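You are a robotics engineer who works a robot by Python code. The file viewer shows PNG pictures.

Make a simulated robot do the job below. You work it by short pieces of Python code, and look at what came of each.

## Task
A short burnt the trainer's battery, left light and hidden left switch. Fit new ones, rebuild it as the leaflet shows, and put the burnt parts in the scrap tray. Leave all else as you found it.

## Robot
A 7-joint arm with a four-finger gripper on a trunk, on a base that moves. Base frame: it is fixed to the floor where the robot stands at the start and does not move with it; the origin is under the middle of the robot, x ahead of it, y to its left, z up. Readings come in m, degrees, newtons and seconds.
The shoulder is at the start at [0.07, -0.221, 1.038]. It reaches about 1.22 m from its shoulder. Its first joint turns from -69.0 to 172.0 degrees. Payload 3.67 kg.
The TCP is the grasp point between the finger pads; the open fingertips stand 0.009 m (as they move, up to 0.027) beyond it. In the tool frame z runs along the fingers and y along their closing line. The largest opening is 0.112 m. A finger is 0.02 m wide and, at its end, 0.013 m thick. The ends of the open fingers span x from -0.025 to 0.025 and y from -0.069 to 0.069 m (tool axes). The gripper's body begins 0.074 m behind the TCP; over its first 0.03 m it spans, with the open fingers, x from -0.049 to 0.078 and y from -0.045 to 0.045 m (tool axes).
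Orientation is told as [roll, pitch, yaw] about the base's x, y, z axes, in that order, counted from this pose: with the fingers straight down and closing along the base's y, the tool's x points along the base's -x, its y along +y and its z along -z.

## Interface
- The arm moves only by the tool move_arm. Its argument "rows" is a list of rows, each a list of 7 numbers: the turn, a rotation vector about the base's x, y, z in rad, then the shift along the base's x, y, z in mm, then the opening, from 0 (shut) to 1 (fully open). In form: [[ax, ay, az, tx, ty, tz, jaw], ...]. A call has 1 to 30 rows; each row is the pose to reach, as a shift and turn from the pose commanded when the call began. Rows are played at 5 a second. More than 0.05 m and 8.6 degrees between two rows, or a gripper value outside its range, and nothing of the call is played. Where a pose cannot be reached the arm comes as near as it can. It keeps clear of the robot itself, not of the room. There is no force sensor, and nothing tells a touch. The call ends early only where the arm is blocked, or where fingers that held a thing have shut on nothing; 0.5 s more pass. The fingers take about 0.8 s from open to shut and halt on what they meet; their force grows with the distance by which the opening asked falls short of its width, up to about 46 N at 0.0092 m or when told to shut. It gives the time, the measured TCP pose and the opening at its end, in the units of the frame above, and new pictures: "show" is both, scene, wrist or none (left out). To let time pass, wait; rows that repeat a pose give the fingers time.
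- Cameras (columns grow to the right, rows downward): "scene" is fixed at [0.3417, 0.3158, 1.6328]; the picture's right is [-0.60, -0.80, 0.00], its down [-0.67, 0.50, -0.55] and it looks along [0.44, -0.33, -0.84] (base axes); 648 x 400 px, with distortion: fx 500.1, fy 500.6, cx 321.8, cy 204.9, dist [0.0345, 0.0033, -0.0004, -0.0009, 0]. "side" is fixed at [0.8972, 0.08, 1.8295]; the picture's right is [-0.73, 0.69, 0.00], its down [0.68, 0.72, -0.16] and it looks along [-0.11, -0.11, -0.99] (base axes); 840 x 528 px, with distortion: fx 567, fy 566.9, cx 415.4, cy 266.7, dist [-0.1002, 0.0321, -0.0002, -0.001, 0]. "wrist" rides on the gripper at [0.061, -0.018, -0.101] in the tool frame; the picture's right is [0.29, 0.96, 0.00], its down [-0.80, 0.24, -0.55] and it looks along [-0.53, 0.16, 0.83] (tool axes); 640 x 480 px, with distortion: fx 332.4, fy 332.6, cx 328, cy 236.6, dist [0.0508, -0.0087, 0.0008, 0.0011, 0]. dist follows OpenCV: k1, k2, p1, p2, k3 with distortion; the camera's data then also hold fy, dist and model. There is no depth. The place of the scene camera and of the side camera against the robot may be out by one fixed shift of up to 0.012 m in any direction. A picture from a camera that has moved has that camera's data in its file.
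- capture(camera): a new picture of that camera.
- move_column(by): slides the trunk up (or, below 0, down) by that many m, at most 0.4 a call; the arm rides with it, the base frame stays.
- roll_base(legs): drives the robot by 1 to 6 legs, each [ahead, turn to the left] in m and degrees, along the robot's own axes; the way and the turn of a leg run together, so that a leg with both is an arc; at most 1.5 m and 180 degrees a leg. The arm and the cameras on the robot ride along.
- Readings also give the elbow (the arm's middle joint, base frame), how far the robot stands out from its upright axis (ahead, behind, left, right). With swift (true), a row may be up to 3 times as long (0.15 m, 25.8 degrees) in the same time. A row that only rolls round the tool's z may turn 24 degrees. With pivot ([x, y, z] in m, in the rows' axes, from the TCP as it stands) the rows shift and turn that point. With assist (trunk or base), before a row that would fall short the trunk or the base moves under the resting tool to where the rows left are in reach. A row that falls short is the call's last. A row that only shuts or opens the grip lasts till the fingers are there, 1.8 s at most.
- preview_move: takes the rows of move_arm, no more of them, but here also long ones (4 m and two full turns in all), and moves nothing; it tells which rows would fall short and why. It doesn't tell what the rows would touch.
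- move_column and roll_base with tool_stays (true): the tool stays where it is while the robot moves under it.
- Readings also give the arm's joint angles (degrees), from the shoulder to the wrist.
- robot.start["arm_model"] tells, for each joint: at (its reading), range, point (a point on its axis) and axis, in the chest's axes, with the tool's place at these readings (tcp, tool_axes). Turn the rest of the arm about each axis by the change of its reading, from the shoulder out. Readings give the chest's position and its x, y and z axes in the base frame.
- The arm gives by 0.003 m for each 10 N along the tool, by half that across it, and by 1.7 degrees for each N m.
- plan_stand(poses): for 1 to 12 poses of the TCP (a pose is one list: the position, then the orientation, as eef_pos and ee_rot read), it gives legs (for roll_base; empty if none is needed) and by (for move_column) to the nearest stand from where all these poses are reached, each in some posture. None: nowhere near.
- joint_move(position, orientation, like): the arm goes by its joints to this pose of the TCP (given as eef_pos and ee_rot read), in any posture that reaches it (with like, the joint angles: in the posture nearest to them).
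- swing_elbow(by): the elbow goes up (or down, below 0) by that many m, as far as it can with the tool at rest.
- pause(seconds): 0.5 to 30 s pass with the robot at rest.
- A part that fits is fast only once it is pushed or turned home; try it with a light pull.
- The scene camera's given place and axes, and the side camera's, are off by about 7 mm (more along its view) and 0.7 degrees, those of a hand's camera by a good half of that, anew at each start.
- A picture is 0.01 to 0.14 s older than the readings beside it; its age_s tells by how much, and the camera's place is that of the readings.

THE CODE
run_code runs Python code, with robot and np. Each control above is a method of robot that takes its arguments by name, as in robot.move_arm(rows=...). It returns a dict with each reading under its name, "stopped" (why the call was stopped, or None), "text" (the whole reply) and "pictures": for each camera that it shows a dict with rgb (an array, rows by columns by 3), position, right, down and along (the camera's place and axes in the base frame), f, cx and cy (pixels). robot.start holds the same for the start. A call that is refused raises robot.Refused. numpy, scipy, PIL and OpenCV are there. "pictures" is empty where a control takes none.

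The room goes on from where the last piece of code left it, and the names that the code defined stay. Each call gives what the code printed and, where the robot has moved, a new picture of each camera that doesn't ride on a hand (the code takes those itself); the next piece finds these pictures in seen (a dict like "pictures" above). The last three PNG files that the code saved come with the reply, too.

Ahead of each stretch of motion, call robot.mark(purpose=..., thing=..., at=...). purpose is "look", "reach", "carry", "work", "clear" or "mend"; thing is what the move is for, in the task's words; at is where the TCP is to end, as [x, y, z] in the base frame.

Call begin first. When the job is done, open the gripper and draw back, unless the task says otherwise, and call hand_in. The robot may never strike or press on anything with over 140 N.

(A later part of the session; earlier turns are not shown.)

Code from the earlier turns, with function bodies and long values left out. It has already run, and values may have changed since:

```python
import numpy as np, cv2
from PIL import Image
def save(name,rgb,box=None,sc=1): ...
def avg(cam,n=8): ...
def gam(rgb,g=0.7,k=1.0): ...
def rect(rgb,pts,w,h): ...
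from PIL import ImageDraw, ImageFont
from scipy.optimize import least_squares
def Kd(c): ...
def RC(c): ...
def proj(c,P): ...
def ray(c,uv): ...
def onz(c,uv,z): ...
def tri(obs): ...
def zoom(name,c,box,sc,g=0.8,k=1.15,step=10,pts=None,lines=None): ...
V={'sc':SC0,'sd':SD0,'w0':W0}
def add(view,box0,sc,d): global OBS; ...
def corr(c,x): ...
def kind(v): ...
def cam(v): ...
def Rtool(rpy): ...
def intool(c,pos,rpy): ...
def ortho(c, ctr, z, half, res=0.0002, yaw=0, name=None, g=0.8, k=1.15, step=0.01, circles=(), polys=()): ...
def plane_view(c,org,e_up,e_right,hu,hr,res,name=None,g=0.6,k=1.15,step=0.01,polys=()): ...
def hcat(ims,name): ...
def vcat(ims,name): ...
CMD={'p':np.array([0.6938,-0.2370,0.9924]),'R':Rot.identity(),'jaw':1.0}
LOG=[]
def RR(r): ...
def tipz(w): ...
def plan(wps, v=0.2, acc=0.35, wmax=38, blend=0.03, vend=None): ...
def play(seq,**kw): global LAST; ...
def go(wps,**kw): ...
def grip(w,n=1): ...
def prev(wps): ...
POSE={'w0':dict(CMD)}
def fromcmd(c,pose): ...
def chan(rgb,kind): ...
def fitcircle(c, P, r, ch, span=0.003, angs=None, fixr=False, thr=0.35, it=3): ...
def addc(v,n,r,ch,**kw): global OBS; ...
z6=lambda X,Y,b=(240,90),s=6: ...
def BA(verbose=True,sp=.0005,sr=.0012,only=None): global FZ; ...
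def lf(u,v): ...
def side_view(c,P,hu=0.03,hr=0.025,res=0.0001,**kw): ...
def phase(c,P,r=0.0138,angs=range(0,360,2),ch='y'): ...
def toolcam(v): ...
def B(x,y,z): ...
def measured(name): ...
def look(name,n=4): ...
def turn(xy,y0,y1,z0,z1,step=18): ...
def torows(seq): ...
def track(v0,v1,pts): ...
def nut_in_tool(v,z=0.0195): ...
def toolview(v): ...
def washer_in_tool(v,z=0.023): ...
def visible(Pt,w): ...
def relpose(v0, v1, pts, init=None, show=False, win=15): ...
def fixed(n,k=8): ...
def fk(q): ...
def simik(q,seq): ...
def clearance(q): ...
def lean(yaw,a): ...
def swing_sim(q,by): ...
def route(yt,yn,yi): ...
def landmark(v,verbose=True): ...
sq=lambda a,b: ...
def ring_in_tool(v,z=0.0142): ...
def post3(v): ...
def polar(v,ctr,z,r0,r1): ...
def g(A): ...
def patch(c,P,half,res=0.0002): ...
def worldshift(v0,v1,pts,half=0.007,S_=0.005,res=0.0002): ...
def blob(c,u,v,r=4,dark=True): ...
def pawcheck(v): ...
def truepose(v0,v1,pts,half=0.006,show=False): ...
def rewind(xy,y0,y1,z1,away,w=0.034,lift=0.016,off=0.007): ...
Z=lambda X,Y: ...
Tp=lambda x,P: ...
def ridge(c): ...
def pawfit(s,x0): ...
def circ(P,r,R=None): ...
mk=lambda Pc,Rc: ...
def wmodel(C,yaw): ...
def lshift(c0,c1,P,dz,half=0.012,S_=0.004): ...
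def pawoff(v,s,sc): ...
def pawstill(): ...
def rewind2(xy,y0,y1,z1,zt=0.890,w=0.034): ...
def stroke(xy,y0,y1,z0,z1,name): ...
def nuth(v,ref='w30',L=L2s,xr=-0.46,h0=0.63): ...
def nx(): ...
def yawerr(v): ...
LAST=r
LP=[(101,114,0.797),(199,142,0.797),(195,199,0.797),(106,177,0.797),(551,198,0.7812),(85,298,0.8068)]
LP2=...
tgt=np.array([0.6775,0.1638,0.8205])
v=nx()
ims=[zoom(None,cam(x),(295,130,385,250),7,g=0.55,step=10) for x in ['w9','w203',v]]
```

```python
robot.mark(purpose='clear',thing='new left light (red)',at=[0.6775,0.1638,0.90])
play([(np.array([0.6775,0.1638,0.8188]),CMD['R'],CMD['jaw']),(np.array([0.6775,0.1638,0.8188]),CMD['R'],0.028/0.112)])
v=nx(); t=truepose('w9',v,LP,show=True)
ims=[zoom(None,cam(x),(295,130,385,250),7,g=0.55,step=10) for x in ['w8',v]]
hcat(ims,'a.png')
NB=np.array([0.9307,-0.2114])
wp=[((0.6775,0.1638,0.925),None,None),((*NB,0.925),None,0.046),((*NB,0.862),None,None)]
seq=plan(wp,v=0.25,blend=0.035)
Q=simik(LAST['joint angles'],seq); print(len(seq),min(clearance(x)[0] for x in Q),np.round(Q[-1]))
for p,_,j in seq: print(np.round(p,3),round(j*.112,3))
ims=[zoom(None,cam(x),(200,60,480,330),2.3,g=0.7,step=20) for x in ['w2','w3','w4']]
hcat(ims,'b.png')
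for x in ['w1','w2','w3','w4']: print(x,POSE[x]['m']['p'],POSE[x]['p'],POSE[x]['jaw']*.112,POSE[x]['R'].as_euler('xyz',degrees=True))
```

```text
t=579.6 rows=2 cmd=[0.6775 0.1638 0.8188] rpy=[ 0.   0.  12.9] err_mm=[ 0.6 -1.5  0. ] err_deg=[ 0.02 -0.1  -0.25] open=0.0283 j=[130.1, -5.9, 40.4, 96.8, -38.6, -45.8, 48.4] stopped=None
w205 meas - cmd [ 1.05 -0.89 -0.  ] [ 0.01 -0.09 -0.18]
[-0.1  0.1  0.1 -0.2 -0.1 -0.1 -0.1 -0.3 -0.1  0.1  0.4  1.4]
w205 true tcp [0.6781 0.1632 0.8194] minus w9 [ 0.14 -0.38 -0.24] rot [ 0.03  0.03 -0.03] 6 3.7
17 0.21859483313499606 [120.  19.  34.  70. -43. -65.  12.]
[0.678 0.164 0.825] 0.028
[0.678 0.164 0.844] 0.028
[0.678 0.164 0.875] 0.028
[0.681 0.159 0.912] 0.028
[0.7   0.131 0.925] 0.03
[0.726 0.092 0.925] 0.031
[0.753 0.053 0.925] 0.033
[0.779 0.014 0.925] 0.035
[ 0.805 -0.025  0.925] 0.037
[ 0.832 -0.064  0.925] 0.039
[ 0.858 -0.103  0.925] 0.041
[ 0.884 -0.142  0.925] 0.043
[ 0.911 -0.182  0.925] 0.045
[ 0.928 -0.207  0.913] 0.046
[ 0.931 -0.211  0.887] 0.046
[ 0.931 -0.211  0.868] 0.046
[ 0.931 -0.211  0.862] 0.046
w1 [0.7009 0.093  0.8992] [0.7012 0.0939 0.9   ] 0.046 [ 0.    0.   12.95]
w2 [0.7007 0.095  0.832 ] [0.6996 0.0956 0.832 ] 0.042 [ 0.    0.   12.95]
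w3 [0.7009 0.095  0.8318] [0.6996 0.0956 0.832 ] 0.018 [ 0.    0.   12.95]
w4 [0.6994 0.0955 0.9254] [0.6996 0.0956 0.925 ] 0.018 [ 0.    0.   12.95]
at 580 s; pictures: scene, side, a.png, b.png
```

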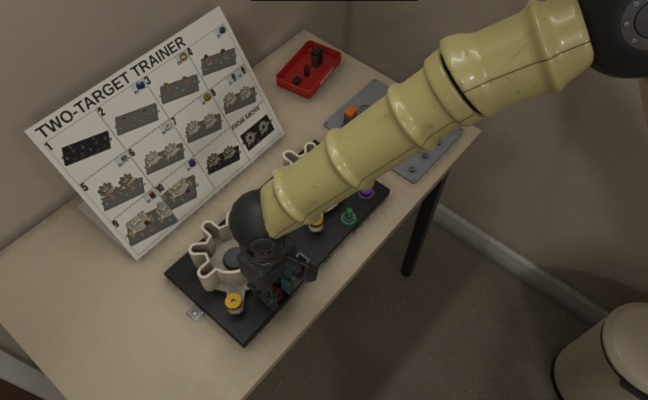

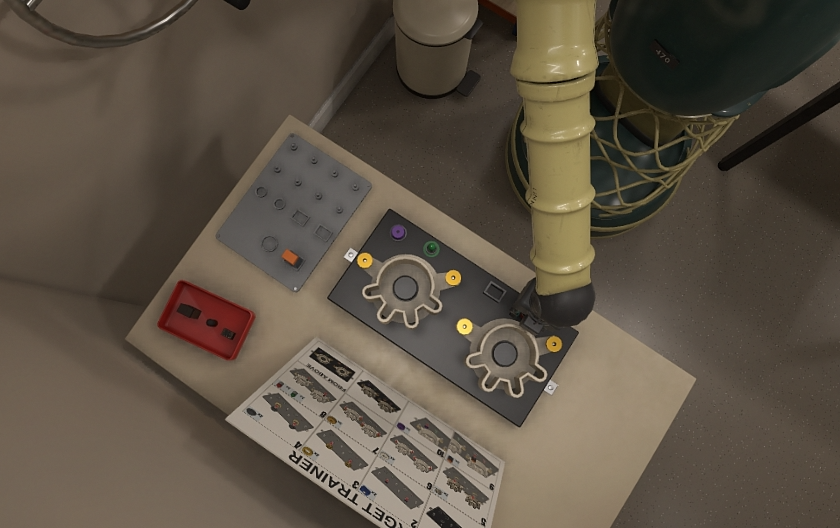

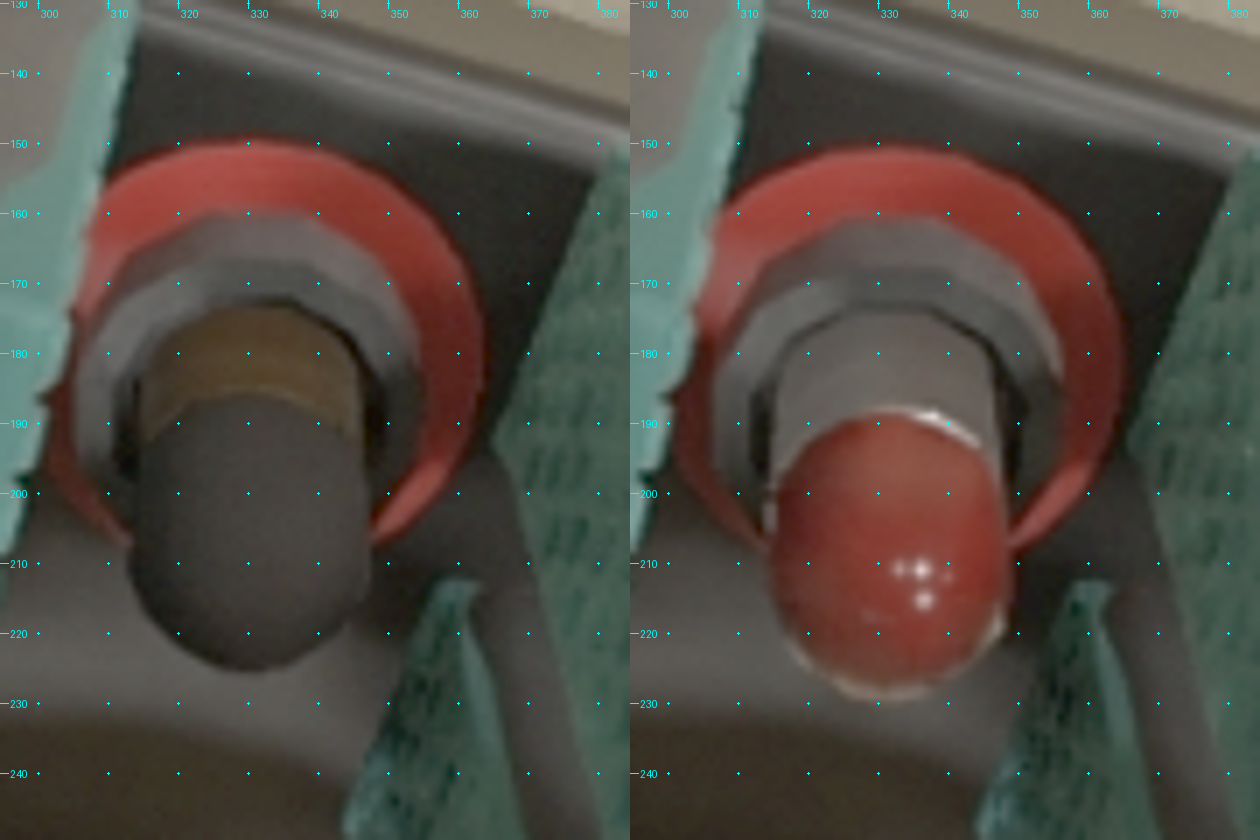

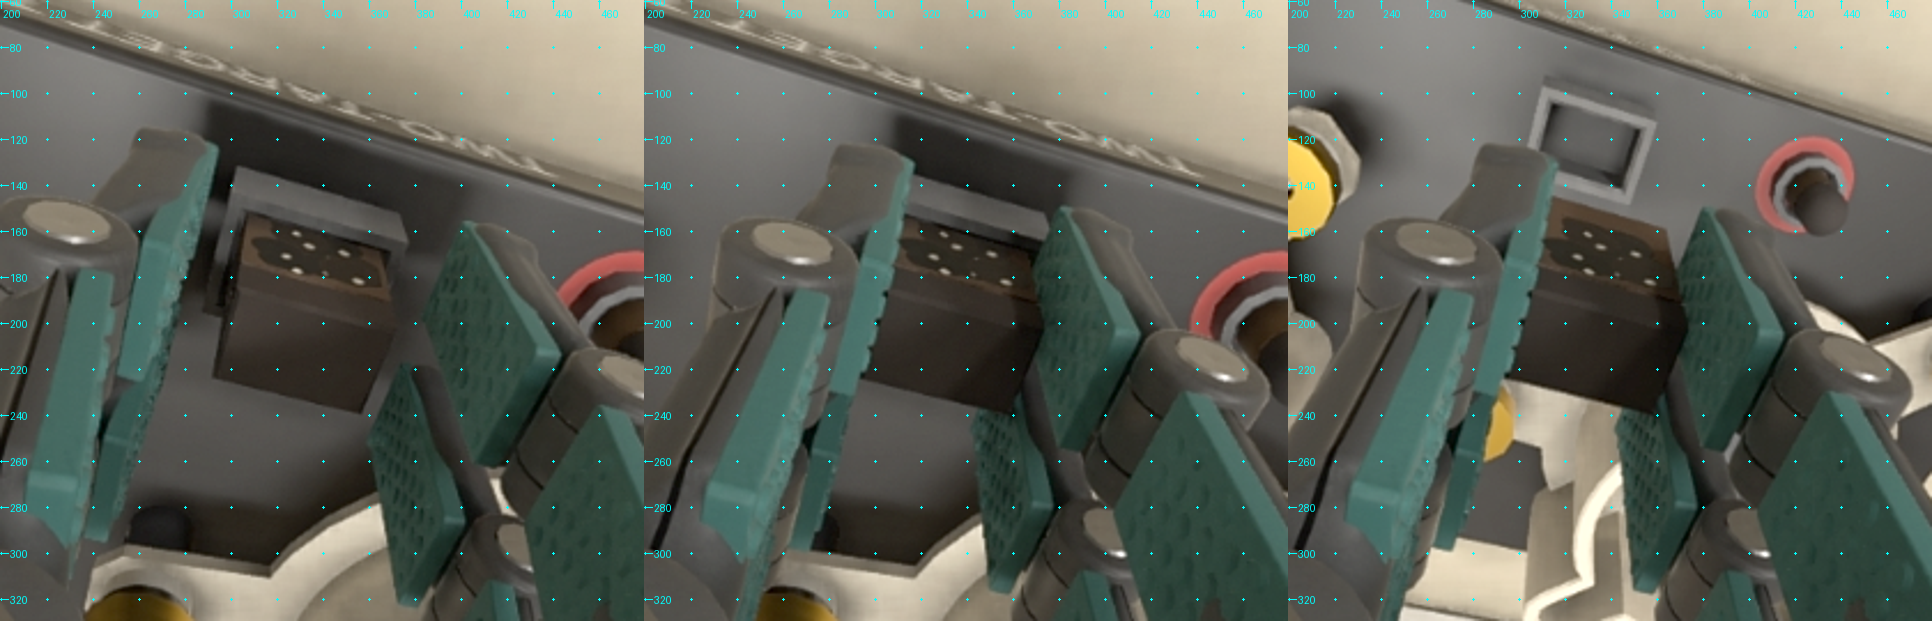

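```python
ims=[zoom(None,cam(x),(300,145,360,240),10,g=0.55,step=10) for x in ['w9','w204','w205']]
hcat(ims,'a.png')
ims=[zoom(None,cam(x),(300,145,360,240),10,g=0.55,step=10) for x in ['w8','w199','w205']]
hcat(ims,'b.png')
LP3=LP[:5]+[(331,150,0.782),(362,182,0.782),(307,185,0.789),(348,172,0.789),(316,166,0.785)]
truepose('w8','w205',LP3,half=0.003,show=True)
truepose('w204','w205',LP2[:6]+LP2[7:],show=True)
truepose('w8','w9',LP,show=True)
for x in ['w8','w9','w199','w200','w201','w202','w203','w204','w205']:
    im=V[x]['rgb'].astype(float); print(x,np.round(im[220:234,330:333].mean(1).mean(1)).astype(int))
```

```text
[ 0.  -0.  -0.5 -0.2  0.1 -0.3 -0.   0.1 -0.1 -0.2 -0.6 -0.1 -0.   1.1  1.2  1.5  0.1  0.2  0.1 -0.3]
w205 true tcp [0.678  0.1634 0.8195] minus w8 [ 0.06 -0.53 -0.53] rot [0.01 0.02 0.04] 10 9.4
[-0.1  0.   0.1  0.1  0.3 -0.2  0.  -0.2 -0.   0.1  0.   0.1 -0.7 -0.1 -0.   0.2]
w205 true tcp [0.6783 0.163  0.8184] minus w204 [ 0.18 -0.5   0.48] rot [0.01 0.03 0.01] 8 1.8
[-0.1 -0.   0.  -0.1  0.  -0.  -0.   0.  -0.   0.1  0.1  0.1]
w9 true tcp [0.6778 0.1638 0.8196] minus w8 [-0.16 -0.14 -0.39] rot [-0.    0.    0.03] 6 0.2
w8 [10 10  9  8  8  8 23 29 30 30 30 28 28 26]
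w9 [3 3 3 4 3 3 3 1 1 2 2 2 2 2]
w199 [36 38 46 54 42 39 40 41 41 41 42 42 42 43]
w200 [21 21 22 22 23 22 24 29 32 10  8 10 10  7]
w201 [12 13 13 14 13 14 15 22 26  9  5  3  4  5]
w202 [ 9 10 10 11 11 12 16 25 31  6  1  1  2  2]
w203 [ 9 10 10 11 10 11 15 23 24  5  2  2  3  3]
w204 [ 9 10 11 11 11 11 14 21 21  4  1  1  3  3]
w205 [23 24 24 24 24 23 23 25 35 43 32 25 24 22]
at 580 s; pictures: a.png, b.png
```

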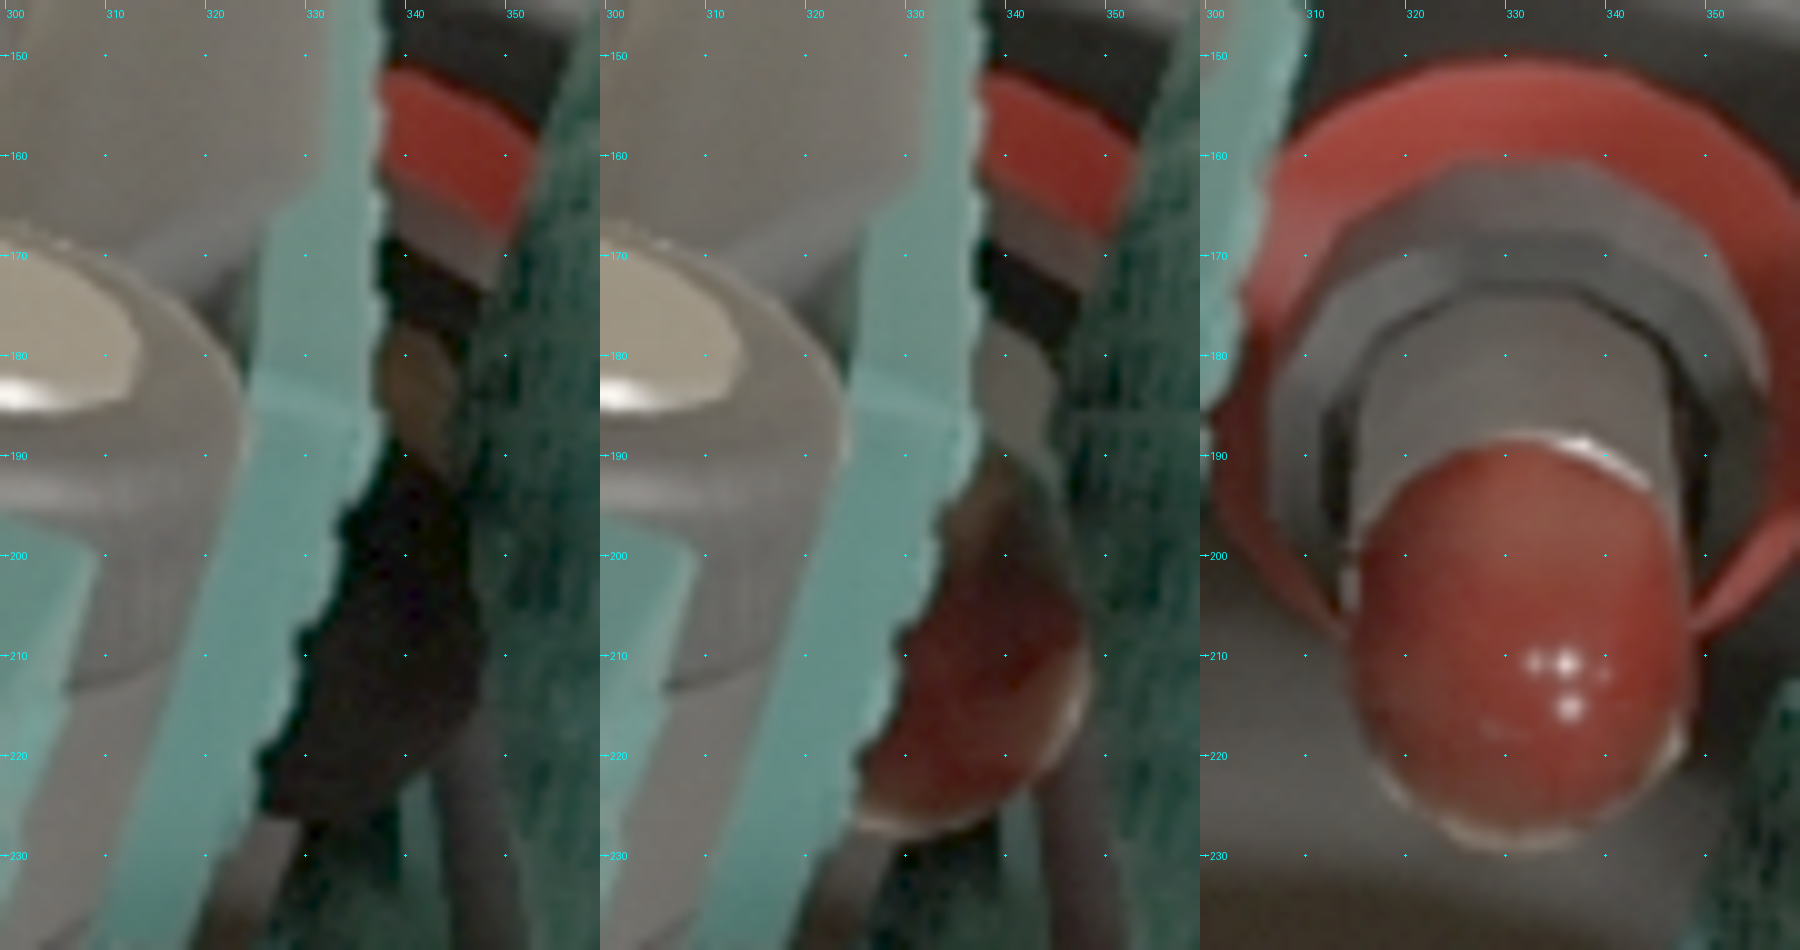

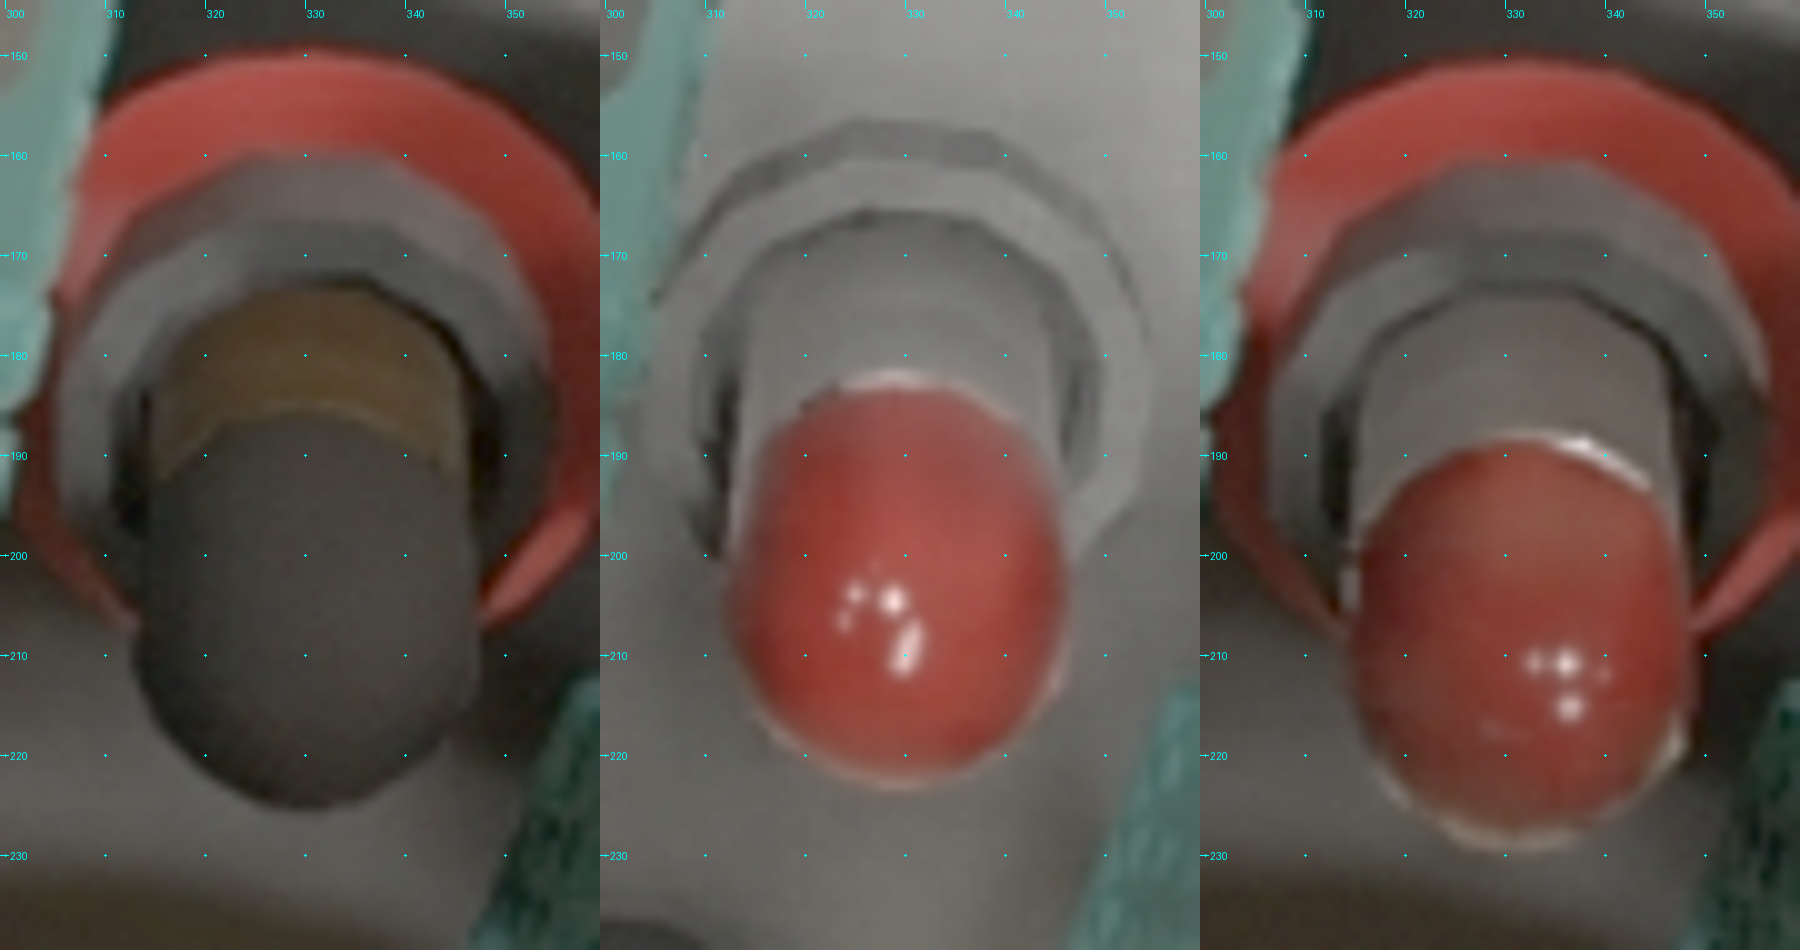

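```python
from scipy.ndimage import map_coordinates
look('w205b',12)
def domefit(x,c0,r0=17.4):
    im=V[x]['rgb'].astype(float); c=np.array(c0,float); r=r0
    for it in range(3):
        P=[]
        for a in np.radians(np.arange(0,181,6)):
            d=np.array([np.cos(a),np.sin(a)]); s=np.arange(r-2,r+2.01,0.1)
            pr=np.stack([np.mean([map_coordinates(im[...,k],[c[1]+s*np.sin(a+da),c[0]+s*np.cos(a+da)],order=3) for da in (-.05,0,.05)],0) for k in range(3)],1)
            g=np.linalg.norm(np.gradient(pr,axis=0),axis=1); i=g.argmax(); P.append(c+s[i]*d)
        P=np.array(P); o=least_squares(lambda q:np.linalg.norm(P-q[:2],axis=1)-q[2],[*c,r],loss='soft_l1',f_scale=.2); c,r=o.x[:2],o.x[2]
    print(x,np.round(c,2),round(r,2),np.round(o.fun,1)); return P
ims=[]
for x,c0 in [('w8',(330,208.3)),('w199',(329.3,206)),('w205',(331.7,212.2)),('w205b',(331.7,212.2))]:
    P=domefit(x,c0); ims.append(zoom(None,V[x],(305,160,355,235),9.5,g=0.6,pts=P))
hcat(ims,'a.png')
for x,v0 in [('w8',208),('w199',206),('w205b',212)]:
    im=V[x]['rgb'].astype(float)[v0-1:v0+2].mean(0)
    print(x); print(np.round(im[309:319].T).astype(int)); print(np.round(im[343:353].T).astype(int))
```

```text
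w205b meas - cmd [ 1.05 -0.89 -0.  ] [ 0.01 -0.09 -0.18]
w8 [330.13 208.05] 17.44 [-0.1  0.   0.3  0.5  0.2 -0.8 -0.3 -0.1 -0.2 -0.3 -0.3 -0.   0.2  0.2  0.2  0.2  0.2  0.3  0.1 -0.1 -0.2 -0.2 -0.2 -0.2 -0.   0.1  0.   0.   0.2  0.2 -0.4]
w199 [329.1  205.81] 16.61 [ 0.6 -0.1 -0.1 -0.1 -0.  -0.1 -0.1 -0.1  0.2  0.1  0.1  0.2 -0.1 -0.4  1.3  1.2  1.2 -0.7  0.9 -0.8 -0.9  0.7 -0.5  0.9 -0.4 -0.6 -0.6 -0.3  0.2  0.8  0.9]
w205 [331.86 212.26] 17.09 [ 0.3  0.4 -0.3 -0.1  0.3  0.2 -0.1 -0.2 -0.2 -0.3 -2.  -0.7 -1.1  0.4  0.4  0.4  0.4  0.6  0.6  0.4  0.2 -1.  -0.6 -0.6 -0.7 -0.4  0.1  0.1  0.1  0.4 -0.3]
w205b [331.81 212.  ] 17.24 [ 0.1  0.3 -0.2 -0.2  0.2  0.2 -0.1 -0.  -1.3 -0.2 -1.8 -0.6 -1.   0.5  0.5  0.5  0.6  0.7  0.7  0.5  0.3 -1.1 -0.6 -0.6 -0.7 -0.3 -0.  -0.1  0.   0.2  0.2]
w8
[[17 18 20 21 15  6  6  6  6  7]
 [16 15 16 17 11  5  5  6  6  7]
 [13 12 13 15  9  3  4  4  5  6]]
[[18 18 17 17 17 11 10  8  7  7]
 [17 16 15 14 13  6  5  4  5  6]
 [14 13 12 11 11  4  2  3  4  5]]
w199
[[26 26 28 28 30 36 40 46 53 60]
 [25 24 23 17 13 13 11 10 12 13]
 [23 22 21 14 11 10  8  8  9 10]]
[[61 57 53 52 52 46 44 43 42 42]
 [15 17 21 30 41 42 43 42 41 40]
 [12 13 18 27 38 40 40 39 39 38]]
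w205b
[[20 21 20 20 22 23 23 24 27 31]
 [19 19 19 19 18 15 11  8  8 10]
 [16 17 16 16 15 12  8  6  6  7]]
[[59 56 52 48 43 36 23  8  5  4]
 [11 10 10 10 10 11  7  2  3  4]
 [ 7  7  7  6  7  9  5  1  2  3]]
at 580 s; pictures: a.png
```

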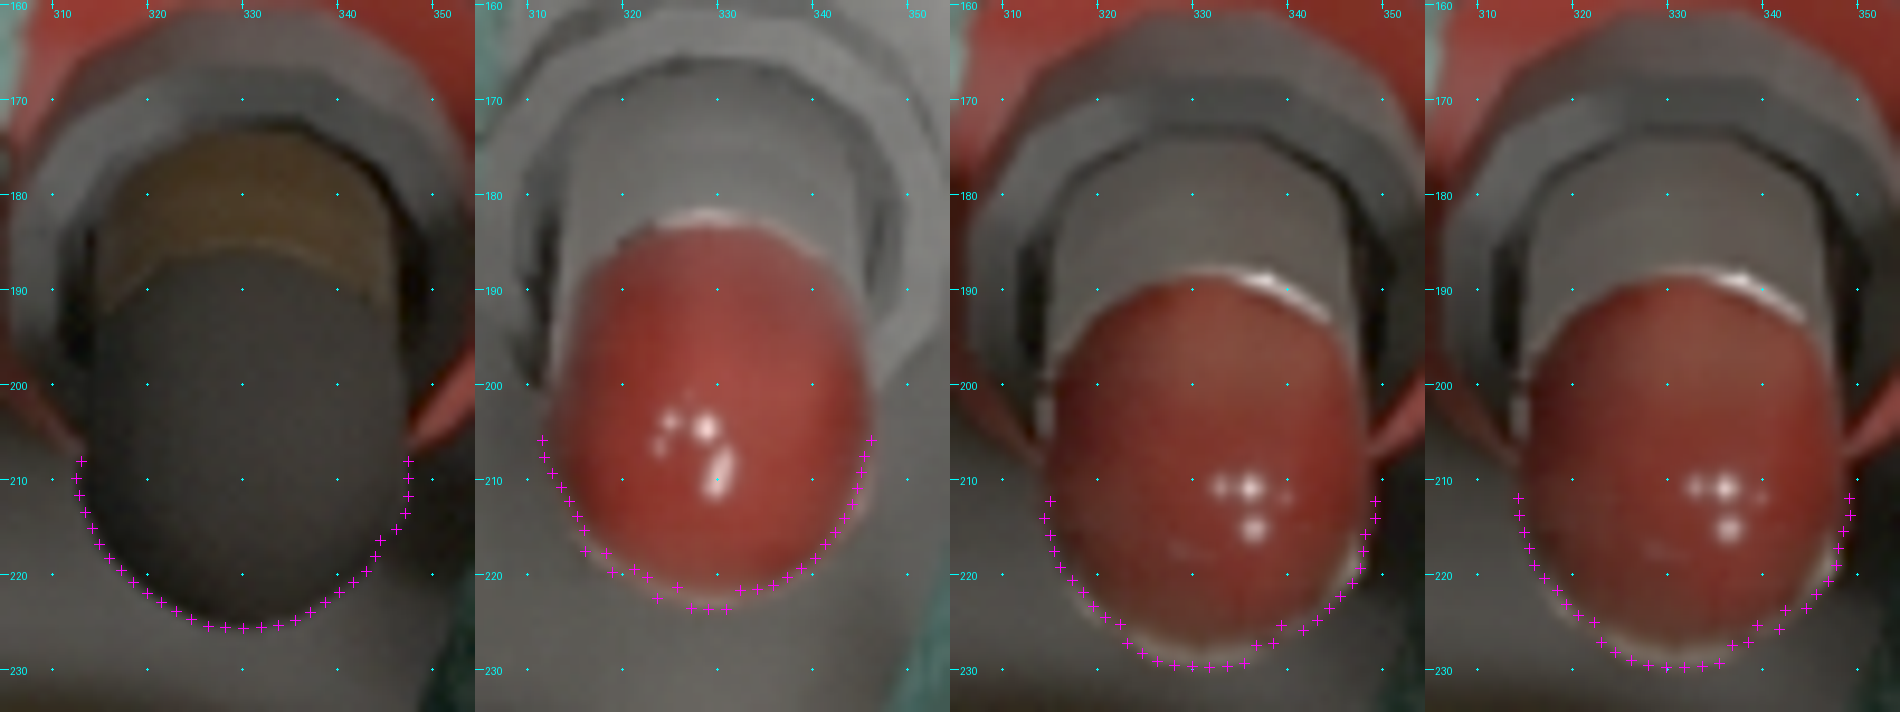

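```python
for i,(c,r) in enumerate(LOG):
    e=(np.array(r['eef_pos'])-c['p'])*1000
    if abs(e[2])>1.9 or i>len(LOG)-8 or i<16:
        print(i,r['clock'],np.round(c['p'],4),np.round(e,1),round(c['jaw']*.112,4),r['opening'])
print([ (k,POSE[k]['read']['clock']) for k in POSE if 'read' in POSE[k]])
```

```text
0 2.9 [0.7012 0.0939 0.9   ] [-0.3 -0.8 -0.6] 0.046 0.0466
1 4.3 [0.6996 0.0956 0.832 ] [ 0.7 -0.4 -0.2] 0.042 0.0437
2 4.8 [0.6996 0.0956 0.832 ] [ 0.9 -0.5 -0.5] 0.018 0.0264
3 7.2 [0.6996 0.0956 0.925 ] [0.  0.2 0. ] 0.018 0.0264
4 11.7 [ 1.1263 -0.2754  0.865 ] [1.7 0.2 0.4] 0.018 0.0264
5 13.1 [ 1.1263 -0.2754  0.8155] [ 1.7 -0.5  0.3] 0.018 0.0264
6 13.7 [ 1.1263 -0.2754  0.8155] [ 1.8 -0.6  0. ] 0.042 0.0415
7 15.1 [ 1.1083 -0.2824  0.875 ] [ 1.3 -0.6 -0.1] 0.042 0.0415
8 18.2 [0.87 0.01 0.97] [0.2 0.5 1.3] 0.08 0.0796
9 21.5 [0.6777 0.1642 0.865 ] [ 1.1  0.8 -0.6] 0.032 0.0338
10 23.0 [0.6775 0.1639 0.8195] [0.  0.4 0.8] 0.028 0.0281
11 24.3 [0.6775 0.1639 0.8195] [-0.1  0.1  0.4] 0.003 0.0087
12 26.7 [0.6775 0.1639 0.875 ] [ 0.9 -1.7  1.4] 0.003 0.0087
13 31.3 [ 1.1124 -0.2304  0.803 ] [0.4 1.  0.7] 0.003 0.0087
14 31.9 [ 1.1124 -0.2304  0.803 ] [1.  0.2 1.5] 0.026 0.0266
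15 34.2 [ 1.0964 -0.2364  0.868 ] [-1.1  0.3  0.2] 0.026 0.0266
21 46.1 [0.7864 0.1009 0.849 ] [ 0.3  0.8 -2.3] 0.019 0.0256
22 47.0 [0.7864 0.1009 0.849 ] [ 0.2  0.8 -2.2] 0.019 0.0256
29 60.9 [0.7864 0.101  0.8522] [-0.4  0.5 -4. ] 0.019 0.025
39 82.4 [0.7864 0.101  0.8513] [ 0.3  0.5 -2.8] 0.019 0.0251
40 86.0 [0.7864 0.101  0.8521] [-0.1 -0.2 -3.3] 0.019 0.0251
47 99.5 [0.659  0.3211 0.7905] [ 0.1 -0.1  2.9] 0.019 0.0256
125 242.0 [0.7669 0.1872 0.811 ] [-0.5 -0.5  5.5] 0.005 0.0146
176 348.4 [0.6919 0.2342 0.8526] [-0.3 -0.2 -2.4] 0.019 0.0252
182 358.8 [0.6915 0.2347 0.8342] [-0.4 -2.5  2.3] 0.015 0.0215
184 361.2 [0.692  0.2349 0.8366] [-0.4 -0.2  3.9] 0.015 0.016
185 362.3 [0.6923 0.2352 0.8349] [ 0.5 -1.3  4.4] 0.025 0.0251
259 510.3 [0.7864 0.1014 0.8495] [-0.1 -0.7  3.1] 0.019 0.0252
285 569.8 [ 0.878  -0.3153  0.8025] [ 0.  -2.2  0.9] 0.028 0.0272
286 570.4 [ 0.878  -0.3153  0.8025] [-0.4 -1.9  0.5] 0.003 0.0093
287 575.2 [0.6775 0.1639 0.838 ] [-0.1  0.4  0.4] 0.003 0.0093
288 576.7 [0.6775 0.1638 0.82  ] [-0.3 -0.2  1. ] 0.003 0.0093
289 577.7 [0.6775 0.1638 0.8145] [ 0.6 -1.   3.8] 0.003 0.0093
290 578.9 [0.6775 0.1638 0.8205] [ 0.5 -1.  -2.2] 0.003 0.0093
291 579.6 [0.6775 0.1638 0.8188] [ 0.6 -1.5  0. ] 0.028 0.0283
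[('w2', 4.3), ('w3', 4.8), ('w4', 7.2), ('w5', 11.7), ('w6', 18.2), ('w7', 21.5), ('w8', 23.0), ('w9', 24.3), ('w10', 26.7), ('w11', 34.2), ('w12', 38.1), ('w13', 39.4), ('w14', 40.6), ('w15', 41.8), ('w16', 44.1), ('w17', 46.1), ('w18', 47.0), ('w19', 47.6), ('w20', 52.7), ('w21_0', 56.0), ('w21_1', 58.6), ('w21_2', 60.3), ('w22', 60.9), ('w23_0', 69.6), ('w23_1', 72.5), ('w23_2', 74.2), ('w24_00', 82.4), ('w24_01', 86.0), ('w24_10', 94.3), ('w25', 96.0), ('w26', 98.9), ('w27', 99.5), ('w28', 100.4), ('w29', 103.4), ('w30', 109.8), ('w31', 120.3), ('w32', 150.5), ('w33', 152.4), ('w34', 156.6), ('w35', 159.0), ('w36', 160.7), ('w37', 162.0), ('w38', 165.8), ('w39', 170.1), ('w40', 171.8), ('w41', 173.6), ('w42', 178.4), ('w43', 181.9), ('w44', 183.3), ('w45', 183.9), ('w46', 185.8), ('w47', 190.1), ('w48', 190.8), ('w49', 194.4), ('w50', 195.7), ('w51', 196.3), ('w52', 198.0), ('w53', 201.0), ('w54', 201.6), ('w55', 204.5), ('w56', 205.9), ('w57', 206.4), ('w58', 207.9), ('w59', 211.7), ('w60', 216.2), ('w61', 217.5), ('w62', 218.3), ('w63', 220.3), ('w64', 224.5), ('w65', 228.4), ('w66', 232.7), ('w67', 233.9), ('w68', 234.5), ('w69', 239.6), ('w70', 241.2), ('w71', 242.0), ('w72', 242.8), ('w73', 243.5), ('w74', 244.5), ('w75', 248.2), ('w76', 251.1), ('w77', 252.5), ('w78', 254.5), ('w79', 256.7), ('w80', 257.3), ('w81', 259.2), ('w82', 260.3), ('w83', 260.8), ('w84', 264.3), ('w85', 265.0), ('w86', 268.2), ('w87', 268.2), ('w88', 268.9), ('w89', 270.3), ('w90', 270.9), ('w91', 274.5), ('w92', 275.7), ('w93', 279.6), ('w94', 280.7), ('w95', 281.3), ('w96', 284.6), ('w97', 285.2), ('w98', 287.7), ('w99', 288.8), ('w100', 289.4), ('w101', 293.2), ('w102', 293.7), ('w103', 296.2), ('w104', 297.2), ('w105', 302.2), ('w106', 308.1), ('w107', 312.8), ('w108', 318.5), ('w109',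 323.1), ('w110', 327.6), ('w111', 333.6), ('w112', 339.2), ('w113', 339.9), ('w114', 348.4), ('w115', 350.3), ('w116', 354.0), ('w117', 357.1), ('w118', 358.8), ('w119', 360.0), ('w120', 361.2), ('w121', 362.3), ('w122', 363.4), ('w123', 364.1), ('w124', 367.5), ('w125', 368.1), ('w126', 371.3), ('w127', 372.5), ('w128', 375.0), ('w129', 378.8), ('w130', 381.4), ('w131', 382.4), ('w132', 383.1), ('w133', 384.4), ('w134', 386.0), ('w135', 387.7), ('w136', 389.5), ('w137', 393.6), ('w138', 394.6), ('w139', 395.9), ('w140', 396.5), ('w141', 400.3), ('w142', 401.2), ('w143', 404.8), ('w144', 405.3), ('w145', 408.7), ('w146', 409.3), ('w147', 410.8), ('w148', 415.0), ('w149', 415.9), ('w150', 419.7), ('w151', 421.0), ('w152', 421.5), ('w153', 424.8), ('w154', 425.4), ('w155', 428.1), ('w156', 429.3), ('w157', 429.9), ('w158', 433.9), ('w159', 434.5), ('w160', 437.1), ('w161', 438.1), ('w162', 443.0), ('w163', 448.9), ('w164', 454.5), ('w165', 461.1), ('w166', 465.9), ('w167', 471.9), ('w168', 476.7), ('w169', 482.7), ('w170', 485.7), ('w171', 486.8), ('w172', 487.9), ('w173', 488.9), ('w174', 490.0), ('w175', 491.2), ('w176', 492.5), ('w177', 494.3), ('w178', 494.8), ('w179', 499.1), ('w180', 499.6), ('w181', 504.9), ('w182', 506.0), ('w183', 510.3), ('w184', 516.3), ('w185', 521.1), ('w186', 527.2), ('w187', 532.3), ('w188', 538.5), ('w189', 543.6), ('w190', 549.6), ('w191', 553.4), ('w192', 554.7), ('w193', 556.2), ('w194', 557.2), ('w195', 558.2), ('w196', 559.8), ('w197', 560.6), ('w198', 568.6), ('w199', 569.8), ('w200', 570.4), ('w201', 575.2), ('w202', 576.7), ('w203', 577.7), ('w204', 578.9), ('w205', 579.6), ('w205b', 579.6)]
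at 580 s; pictures: none, as the robot has not moved
```

```python
for i in range(122,130):
    c,r=LOG[i]; e=(np.array(r['eef_pos'])-c['p'])*1000
    print(i,r['clock'],np.round(c['p'],4),np.round(e,1),round(c['jaw']*.112,4),r['opening'])
vs=['w61','w62','w70','w71','w72','w73']
for x in vs: print(x,np.round(POSE[x]['m']['p'],4))
hcat([zoom(None,cam(x),(270,130,390,250),5.3,g=0.6) for x in vs[:3]],'a.png')
hcat([zoom(None,cam(x),(270,130,390,250),5.3,g=0.6) for x in vs[3:]],'b.png')
```

```text
122 234.5 [ 0.9391 -0.3502  0.7997] [-0.1 -1.2  1.2] 0.005 0.0146
123 239.6 [0.7666 0.1869 0.832 ] [ 0.3 -0.3  0.6] 0.005 0.0146
124 241.2 [0.7669 0.1872 0.8165] [ 0.  -0.5 -0.1] 0.005 0.0146
125 242.0 [0.7669 0.1872 0.811 ] [-0.5 -0.5  5.5] 0.005 0.0146
126 242.8 [0.7669 0.1872 0.8178] [-0.4 -0.5 -1.3] 0.005 0.0137
127 243.5 [0.7669 0.1872 0.8162] [ 0.  -0.6  0.2] 0.028 0.0283
128 244.5 [0.7669 0.1872 0.842 ] [ 0.7 -0.9 -0.2] 0.028 0.0283
129 248.2 [0.7549 0.252  0.8132] [ 0.6 -1.6  1. ] 0.066 0.0673
w61 [0.7672 0.1871 0.816 ]
w62 [0.7671 0.1869 0.8159]
w70 [0.767  0.1868 0.8166]
w71 [0.7666 0.1863 0.8168]
w72 [0.7667 0.1863 0.8168]
w73 [0.7672 0.1869 0.8168]
at 580 s; pictures: a.png, b.png
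```

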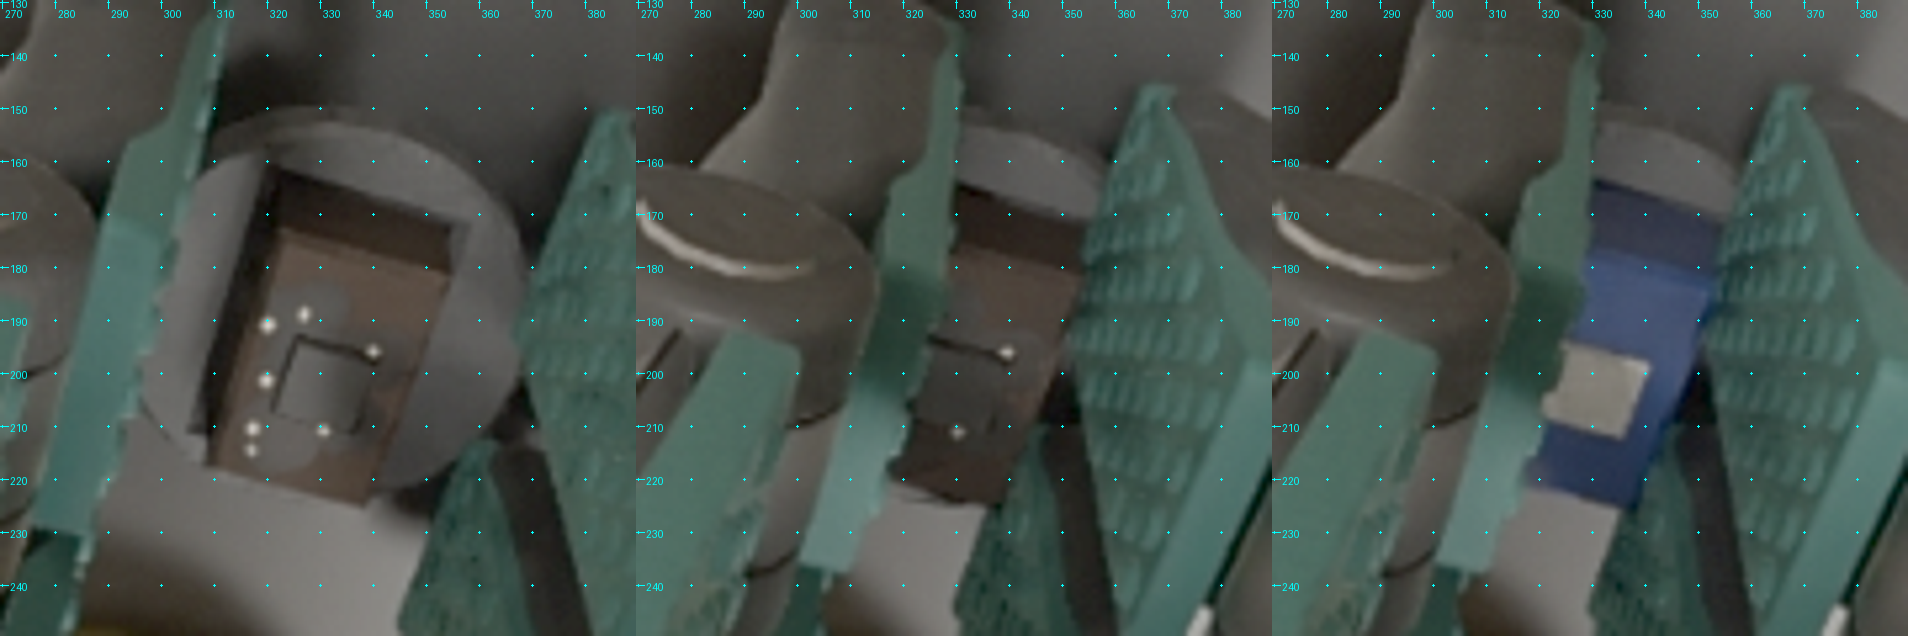

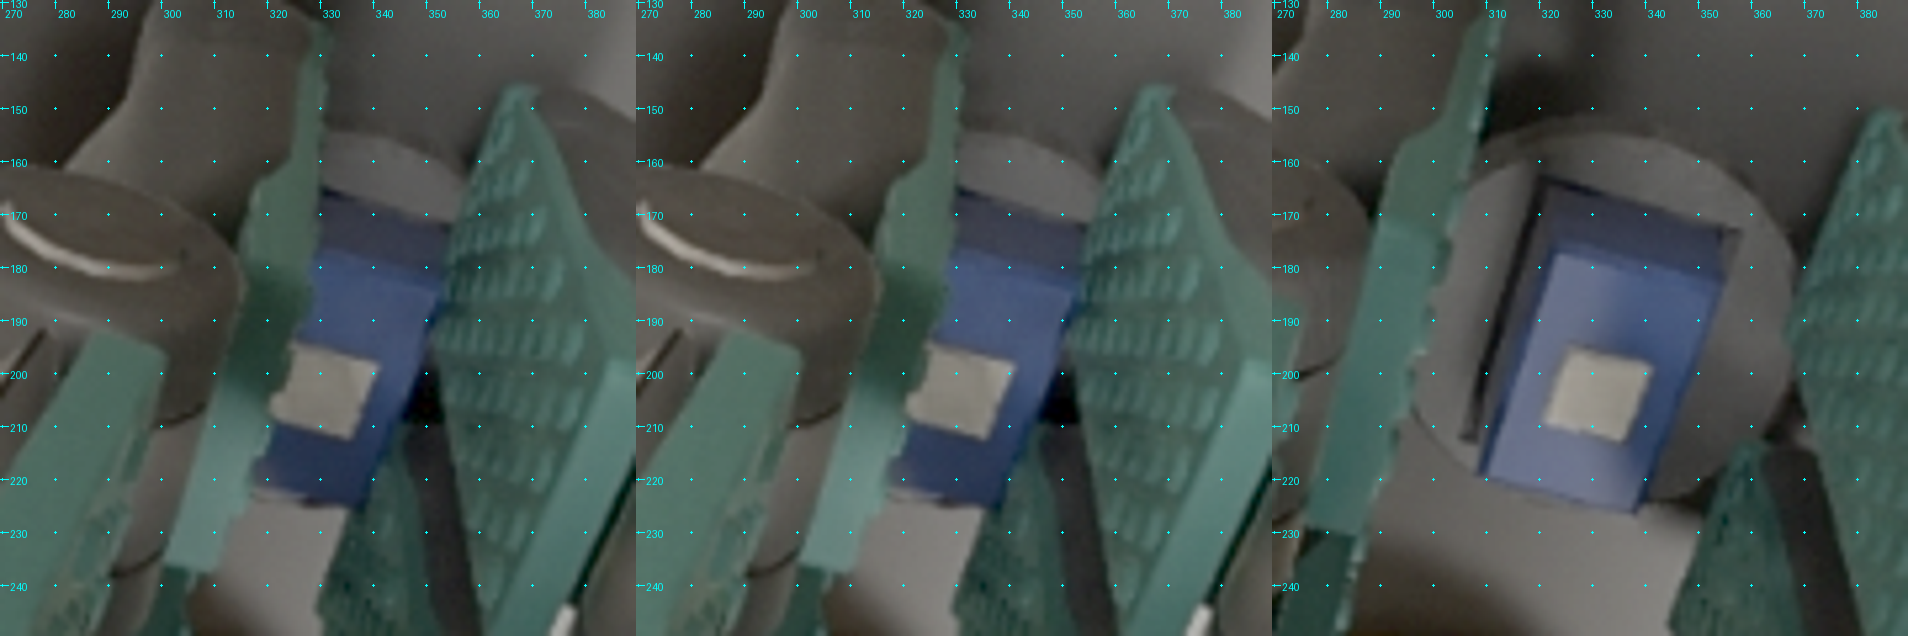

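```python
def prof(x,u,v0,v1,du=0):
    im=V[x]['rgb'].astype(float); s=np.arange(v0,v1,0.1)
    return s,np.stack([np.mean([map_coordinates(im[...,k],[s,np.full_like(s,u+du+d)],order=1) for d in (-.5,0,.5)],0) for k in range(3)],1)
W_,H_=1800,300
img=Image.new('RGB',(W_,H_*4),(255,255,255)); d=ImageDraw.Draw(img)
for row,(u,sets) in enumerate([(340,[('w204',0,(255,0,0)),('w205b',1.2,(0,0,255))]),(340,[('w9',0,(255,0,0)),('w8',-0.2,(0,0,255))]),(340,[('w204',0,(255,0,0)),('w9',0,(0,0,255)),('w201',0,(0,160,0))]),(332,[('w204',0,(255,0,0)),('w205b',1.2,(0,0,255)),('w200',0,(0,160,0))])]):
    for vv in range(145,235,5):
        X=(vv-145)*20; d.line([(X,row*H_),(X,row*H_+H_)],fill=(200,200,200)); d.text((X+2,row*H_+2),str(vv),fill=(0,0,0))
    for x,du,col in sets:
        s,p=prof(x,u,145,235,du); y=np.sqrt(p.mean(1))
        d.line([((a-145)*20,row*H_+H_-b*30) for a,b in zip(s,y)],fill=col,width=2)
img.save('a.png')
```

```text
at 580 s; pictures: a.png
```

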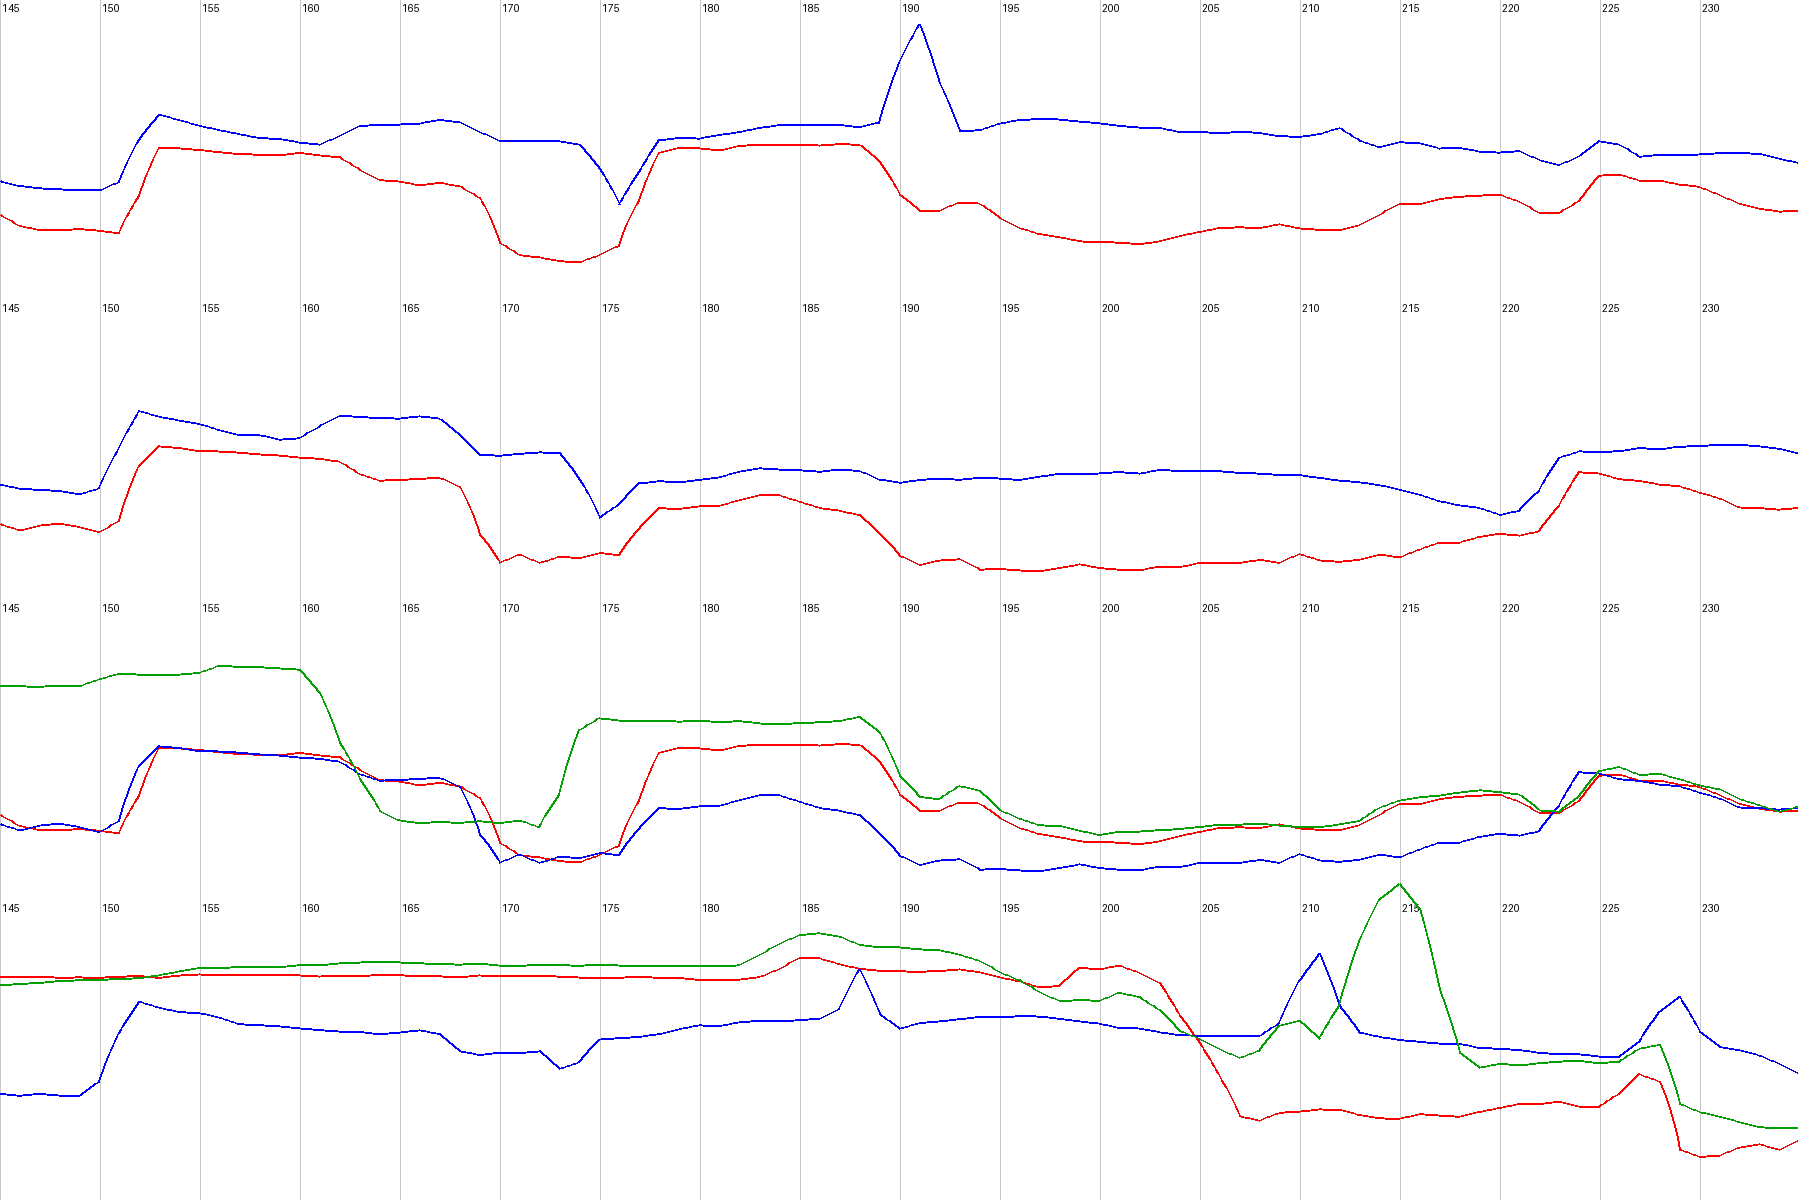

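```python
tgt=np.array([0.6774,0.1642,0.8188])
robot.mark(purpose='work',thing='new left light (red)',at=tgt.tolist())
play([(tgt,CMD['R'],0.003/0.112)]*2)
v=nx(); t=truepose('w9',v,LP,show=True)
truepose('w204',v,LP2,show=True)
ims=[zoom(None,cam(x),(300,145,360,240),10,g=0.55,step=10) for x in ['w9','w204',v]]
hcat(ims,'a.png')
for x in ['w204',v]:
    im=V[x]['rgb'].astype(float); print(x,np.round(im[220:234,330:333].mean(1).mean(1)).astype(int), np.round(im[148:195,340].mean(1)).astype(int))
```

```text
t=580.6 rows=2 cmd=[0.6774 0.1642 0.8188] rpy=[ 0.   0.  12.9] err_mm=[ 0.2 -1.   0.3] err_deg=[ 0.02 -0.1  -0.25] open=0.0096 j=[130.1, -5.9, 40.4, 96.8, -38.5, -45.8, 48.4] stopped=None
w206 meas - cmd [ 0.79 -0.64  0.34] [ 0.01 -0.08 -0.18]
[-0.  -0.2  0.  -0.   0.  -0.3 -0.1 -0.  -0.1  0.2  0.5  1.3]
w206 true tcp [0.6779 0.1637 0.8198] minus w9 [-0.07  0.07  0.07] rot [ 0.03  0.03 -0.01] 6 3.6
[ 0.3  0.   0.1 -0.1  0.1  0.1 -0.2 -0.   0.   0.  -0.2  0.  -0.   0.2 -0.6 -0.3  0.2  0.1]
w206 true tcp [0.6781 0.1635 0.8186] minus w204 [-0.06 -0.05  0.67] rot [ 0.02  0.02 -0.02] 9 2.0
w204 [ 9 10 11 11 11 11 14 21 21  4  1  1  3  3] [ 5  6  6  5 12 27 26 25 24 24 24 24 25 24 23 19 16 15 15 16 15 13  3  2  2  1  1  2  3 11 26 26 26 25 27 27 27 27 27 27 28 22 11  8  9 11 11]
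w206 [10 10 10 10 11 12 12 13 21 31 15  1  3  3] [ 7  7  6  8 21 27 27 26 25 24 24 23 24 24 22 19 17 17 17 18 16  5  2  3  3  3  2  3  6 20 25 24 23 24 24 24 25 25 25 24 24 25 24 15 10 11 10]
at 581 s; pictures: scene, side, a.png
```

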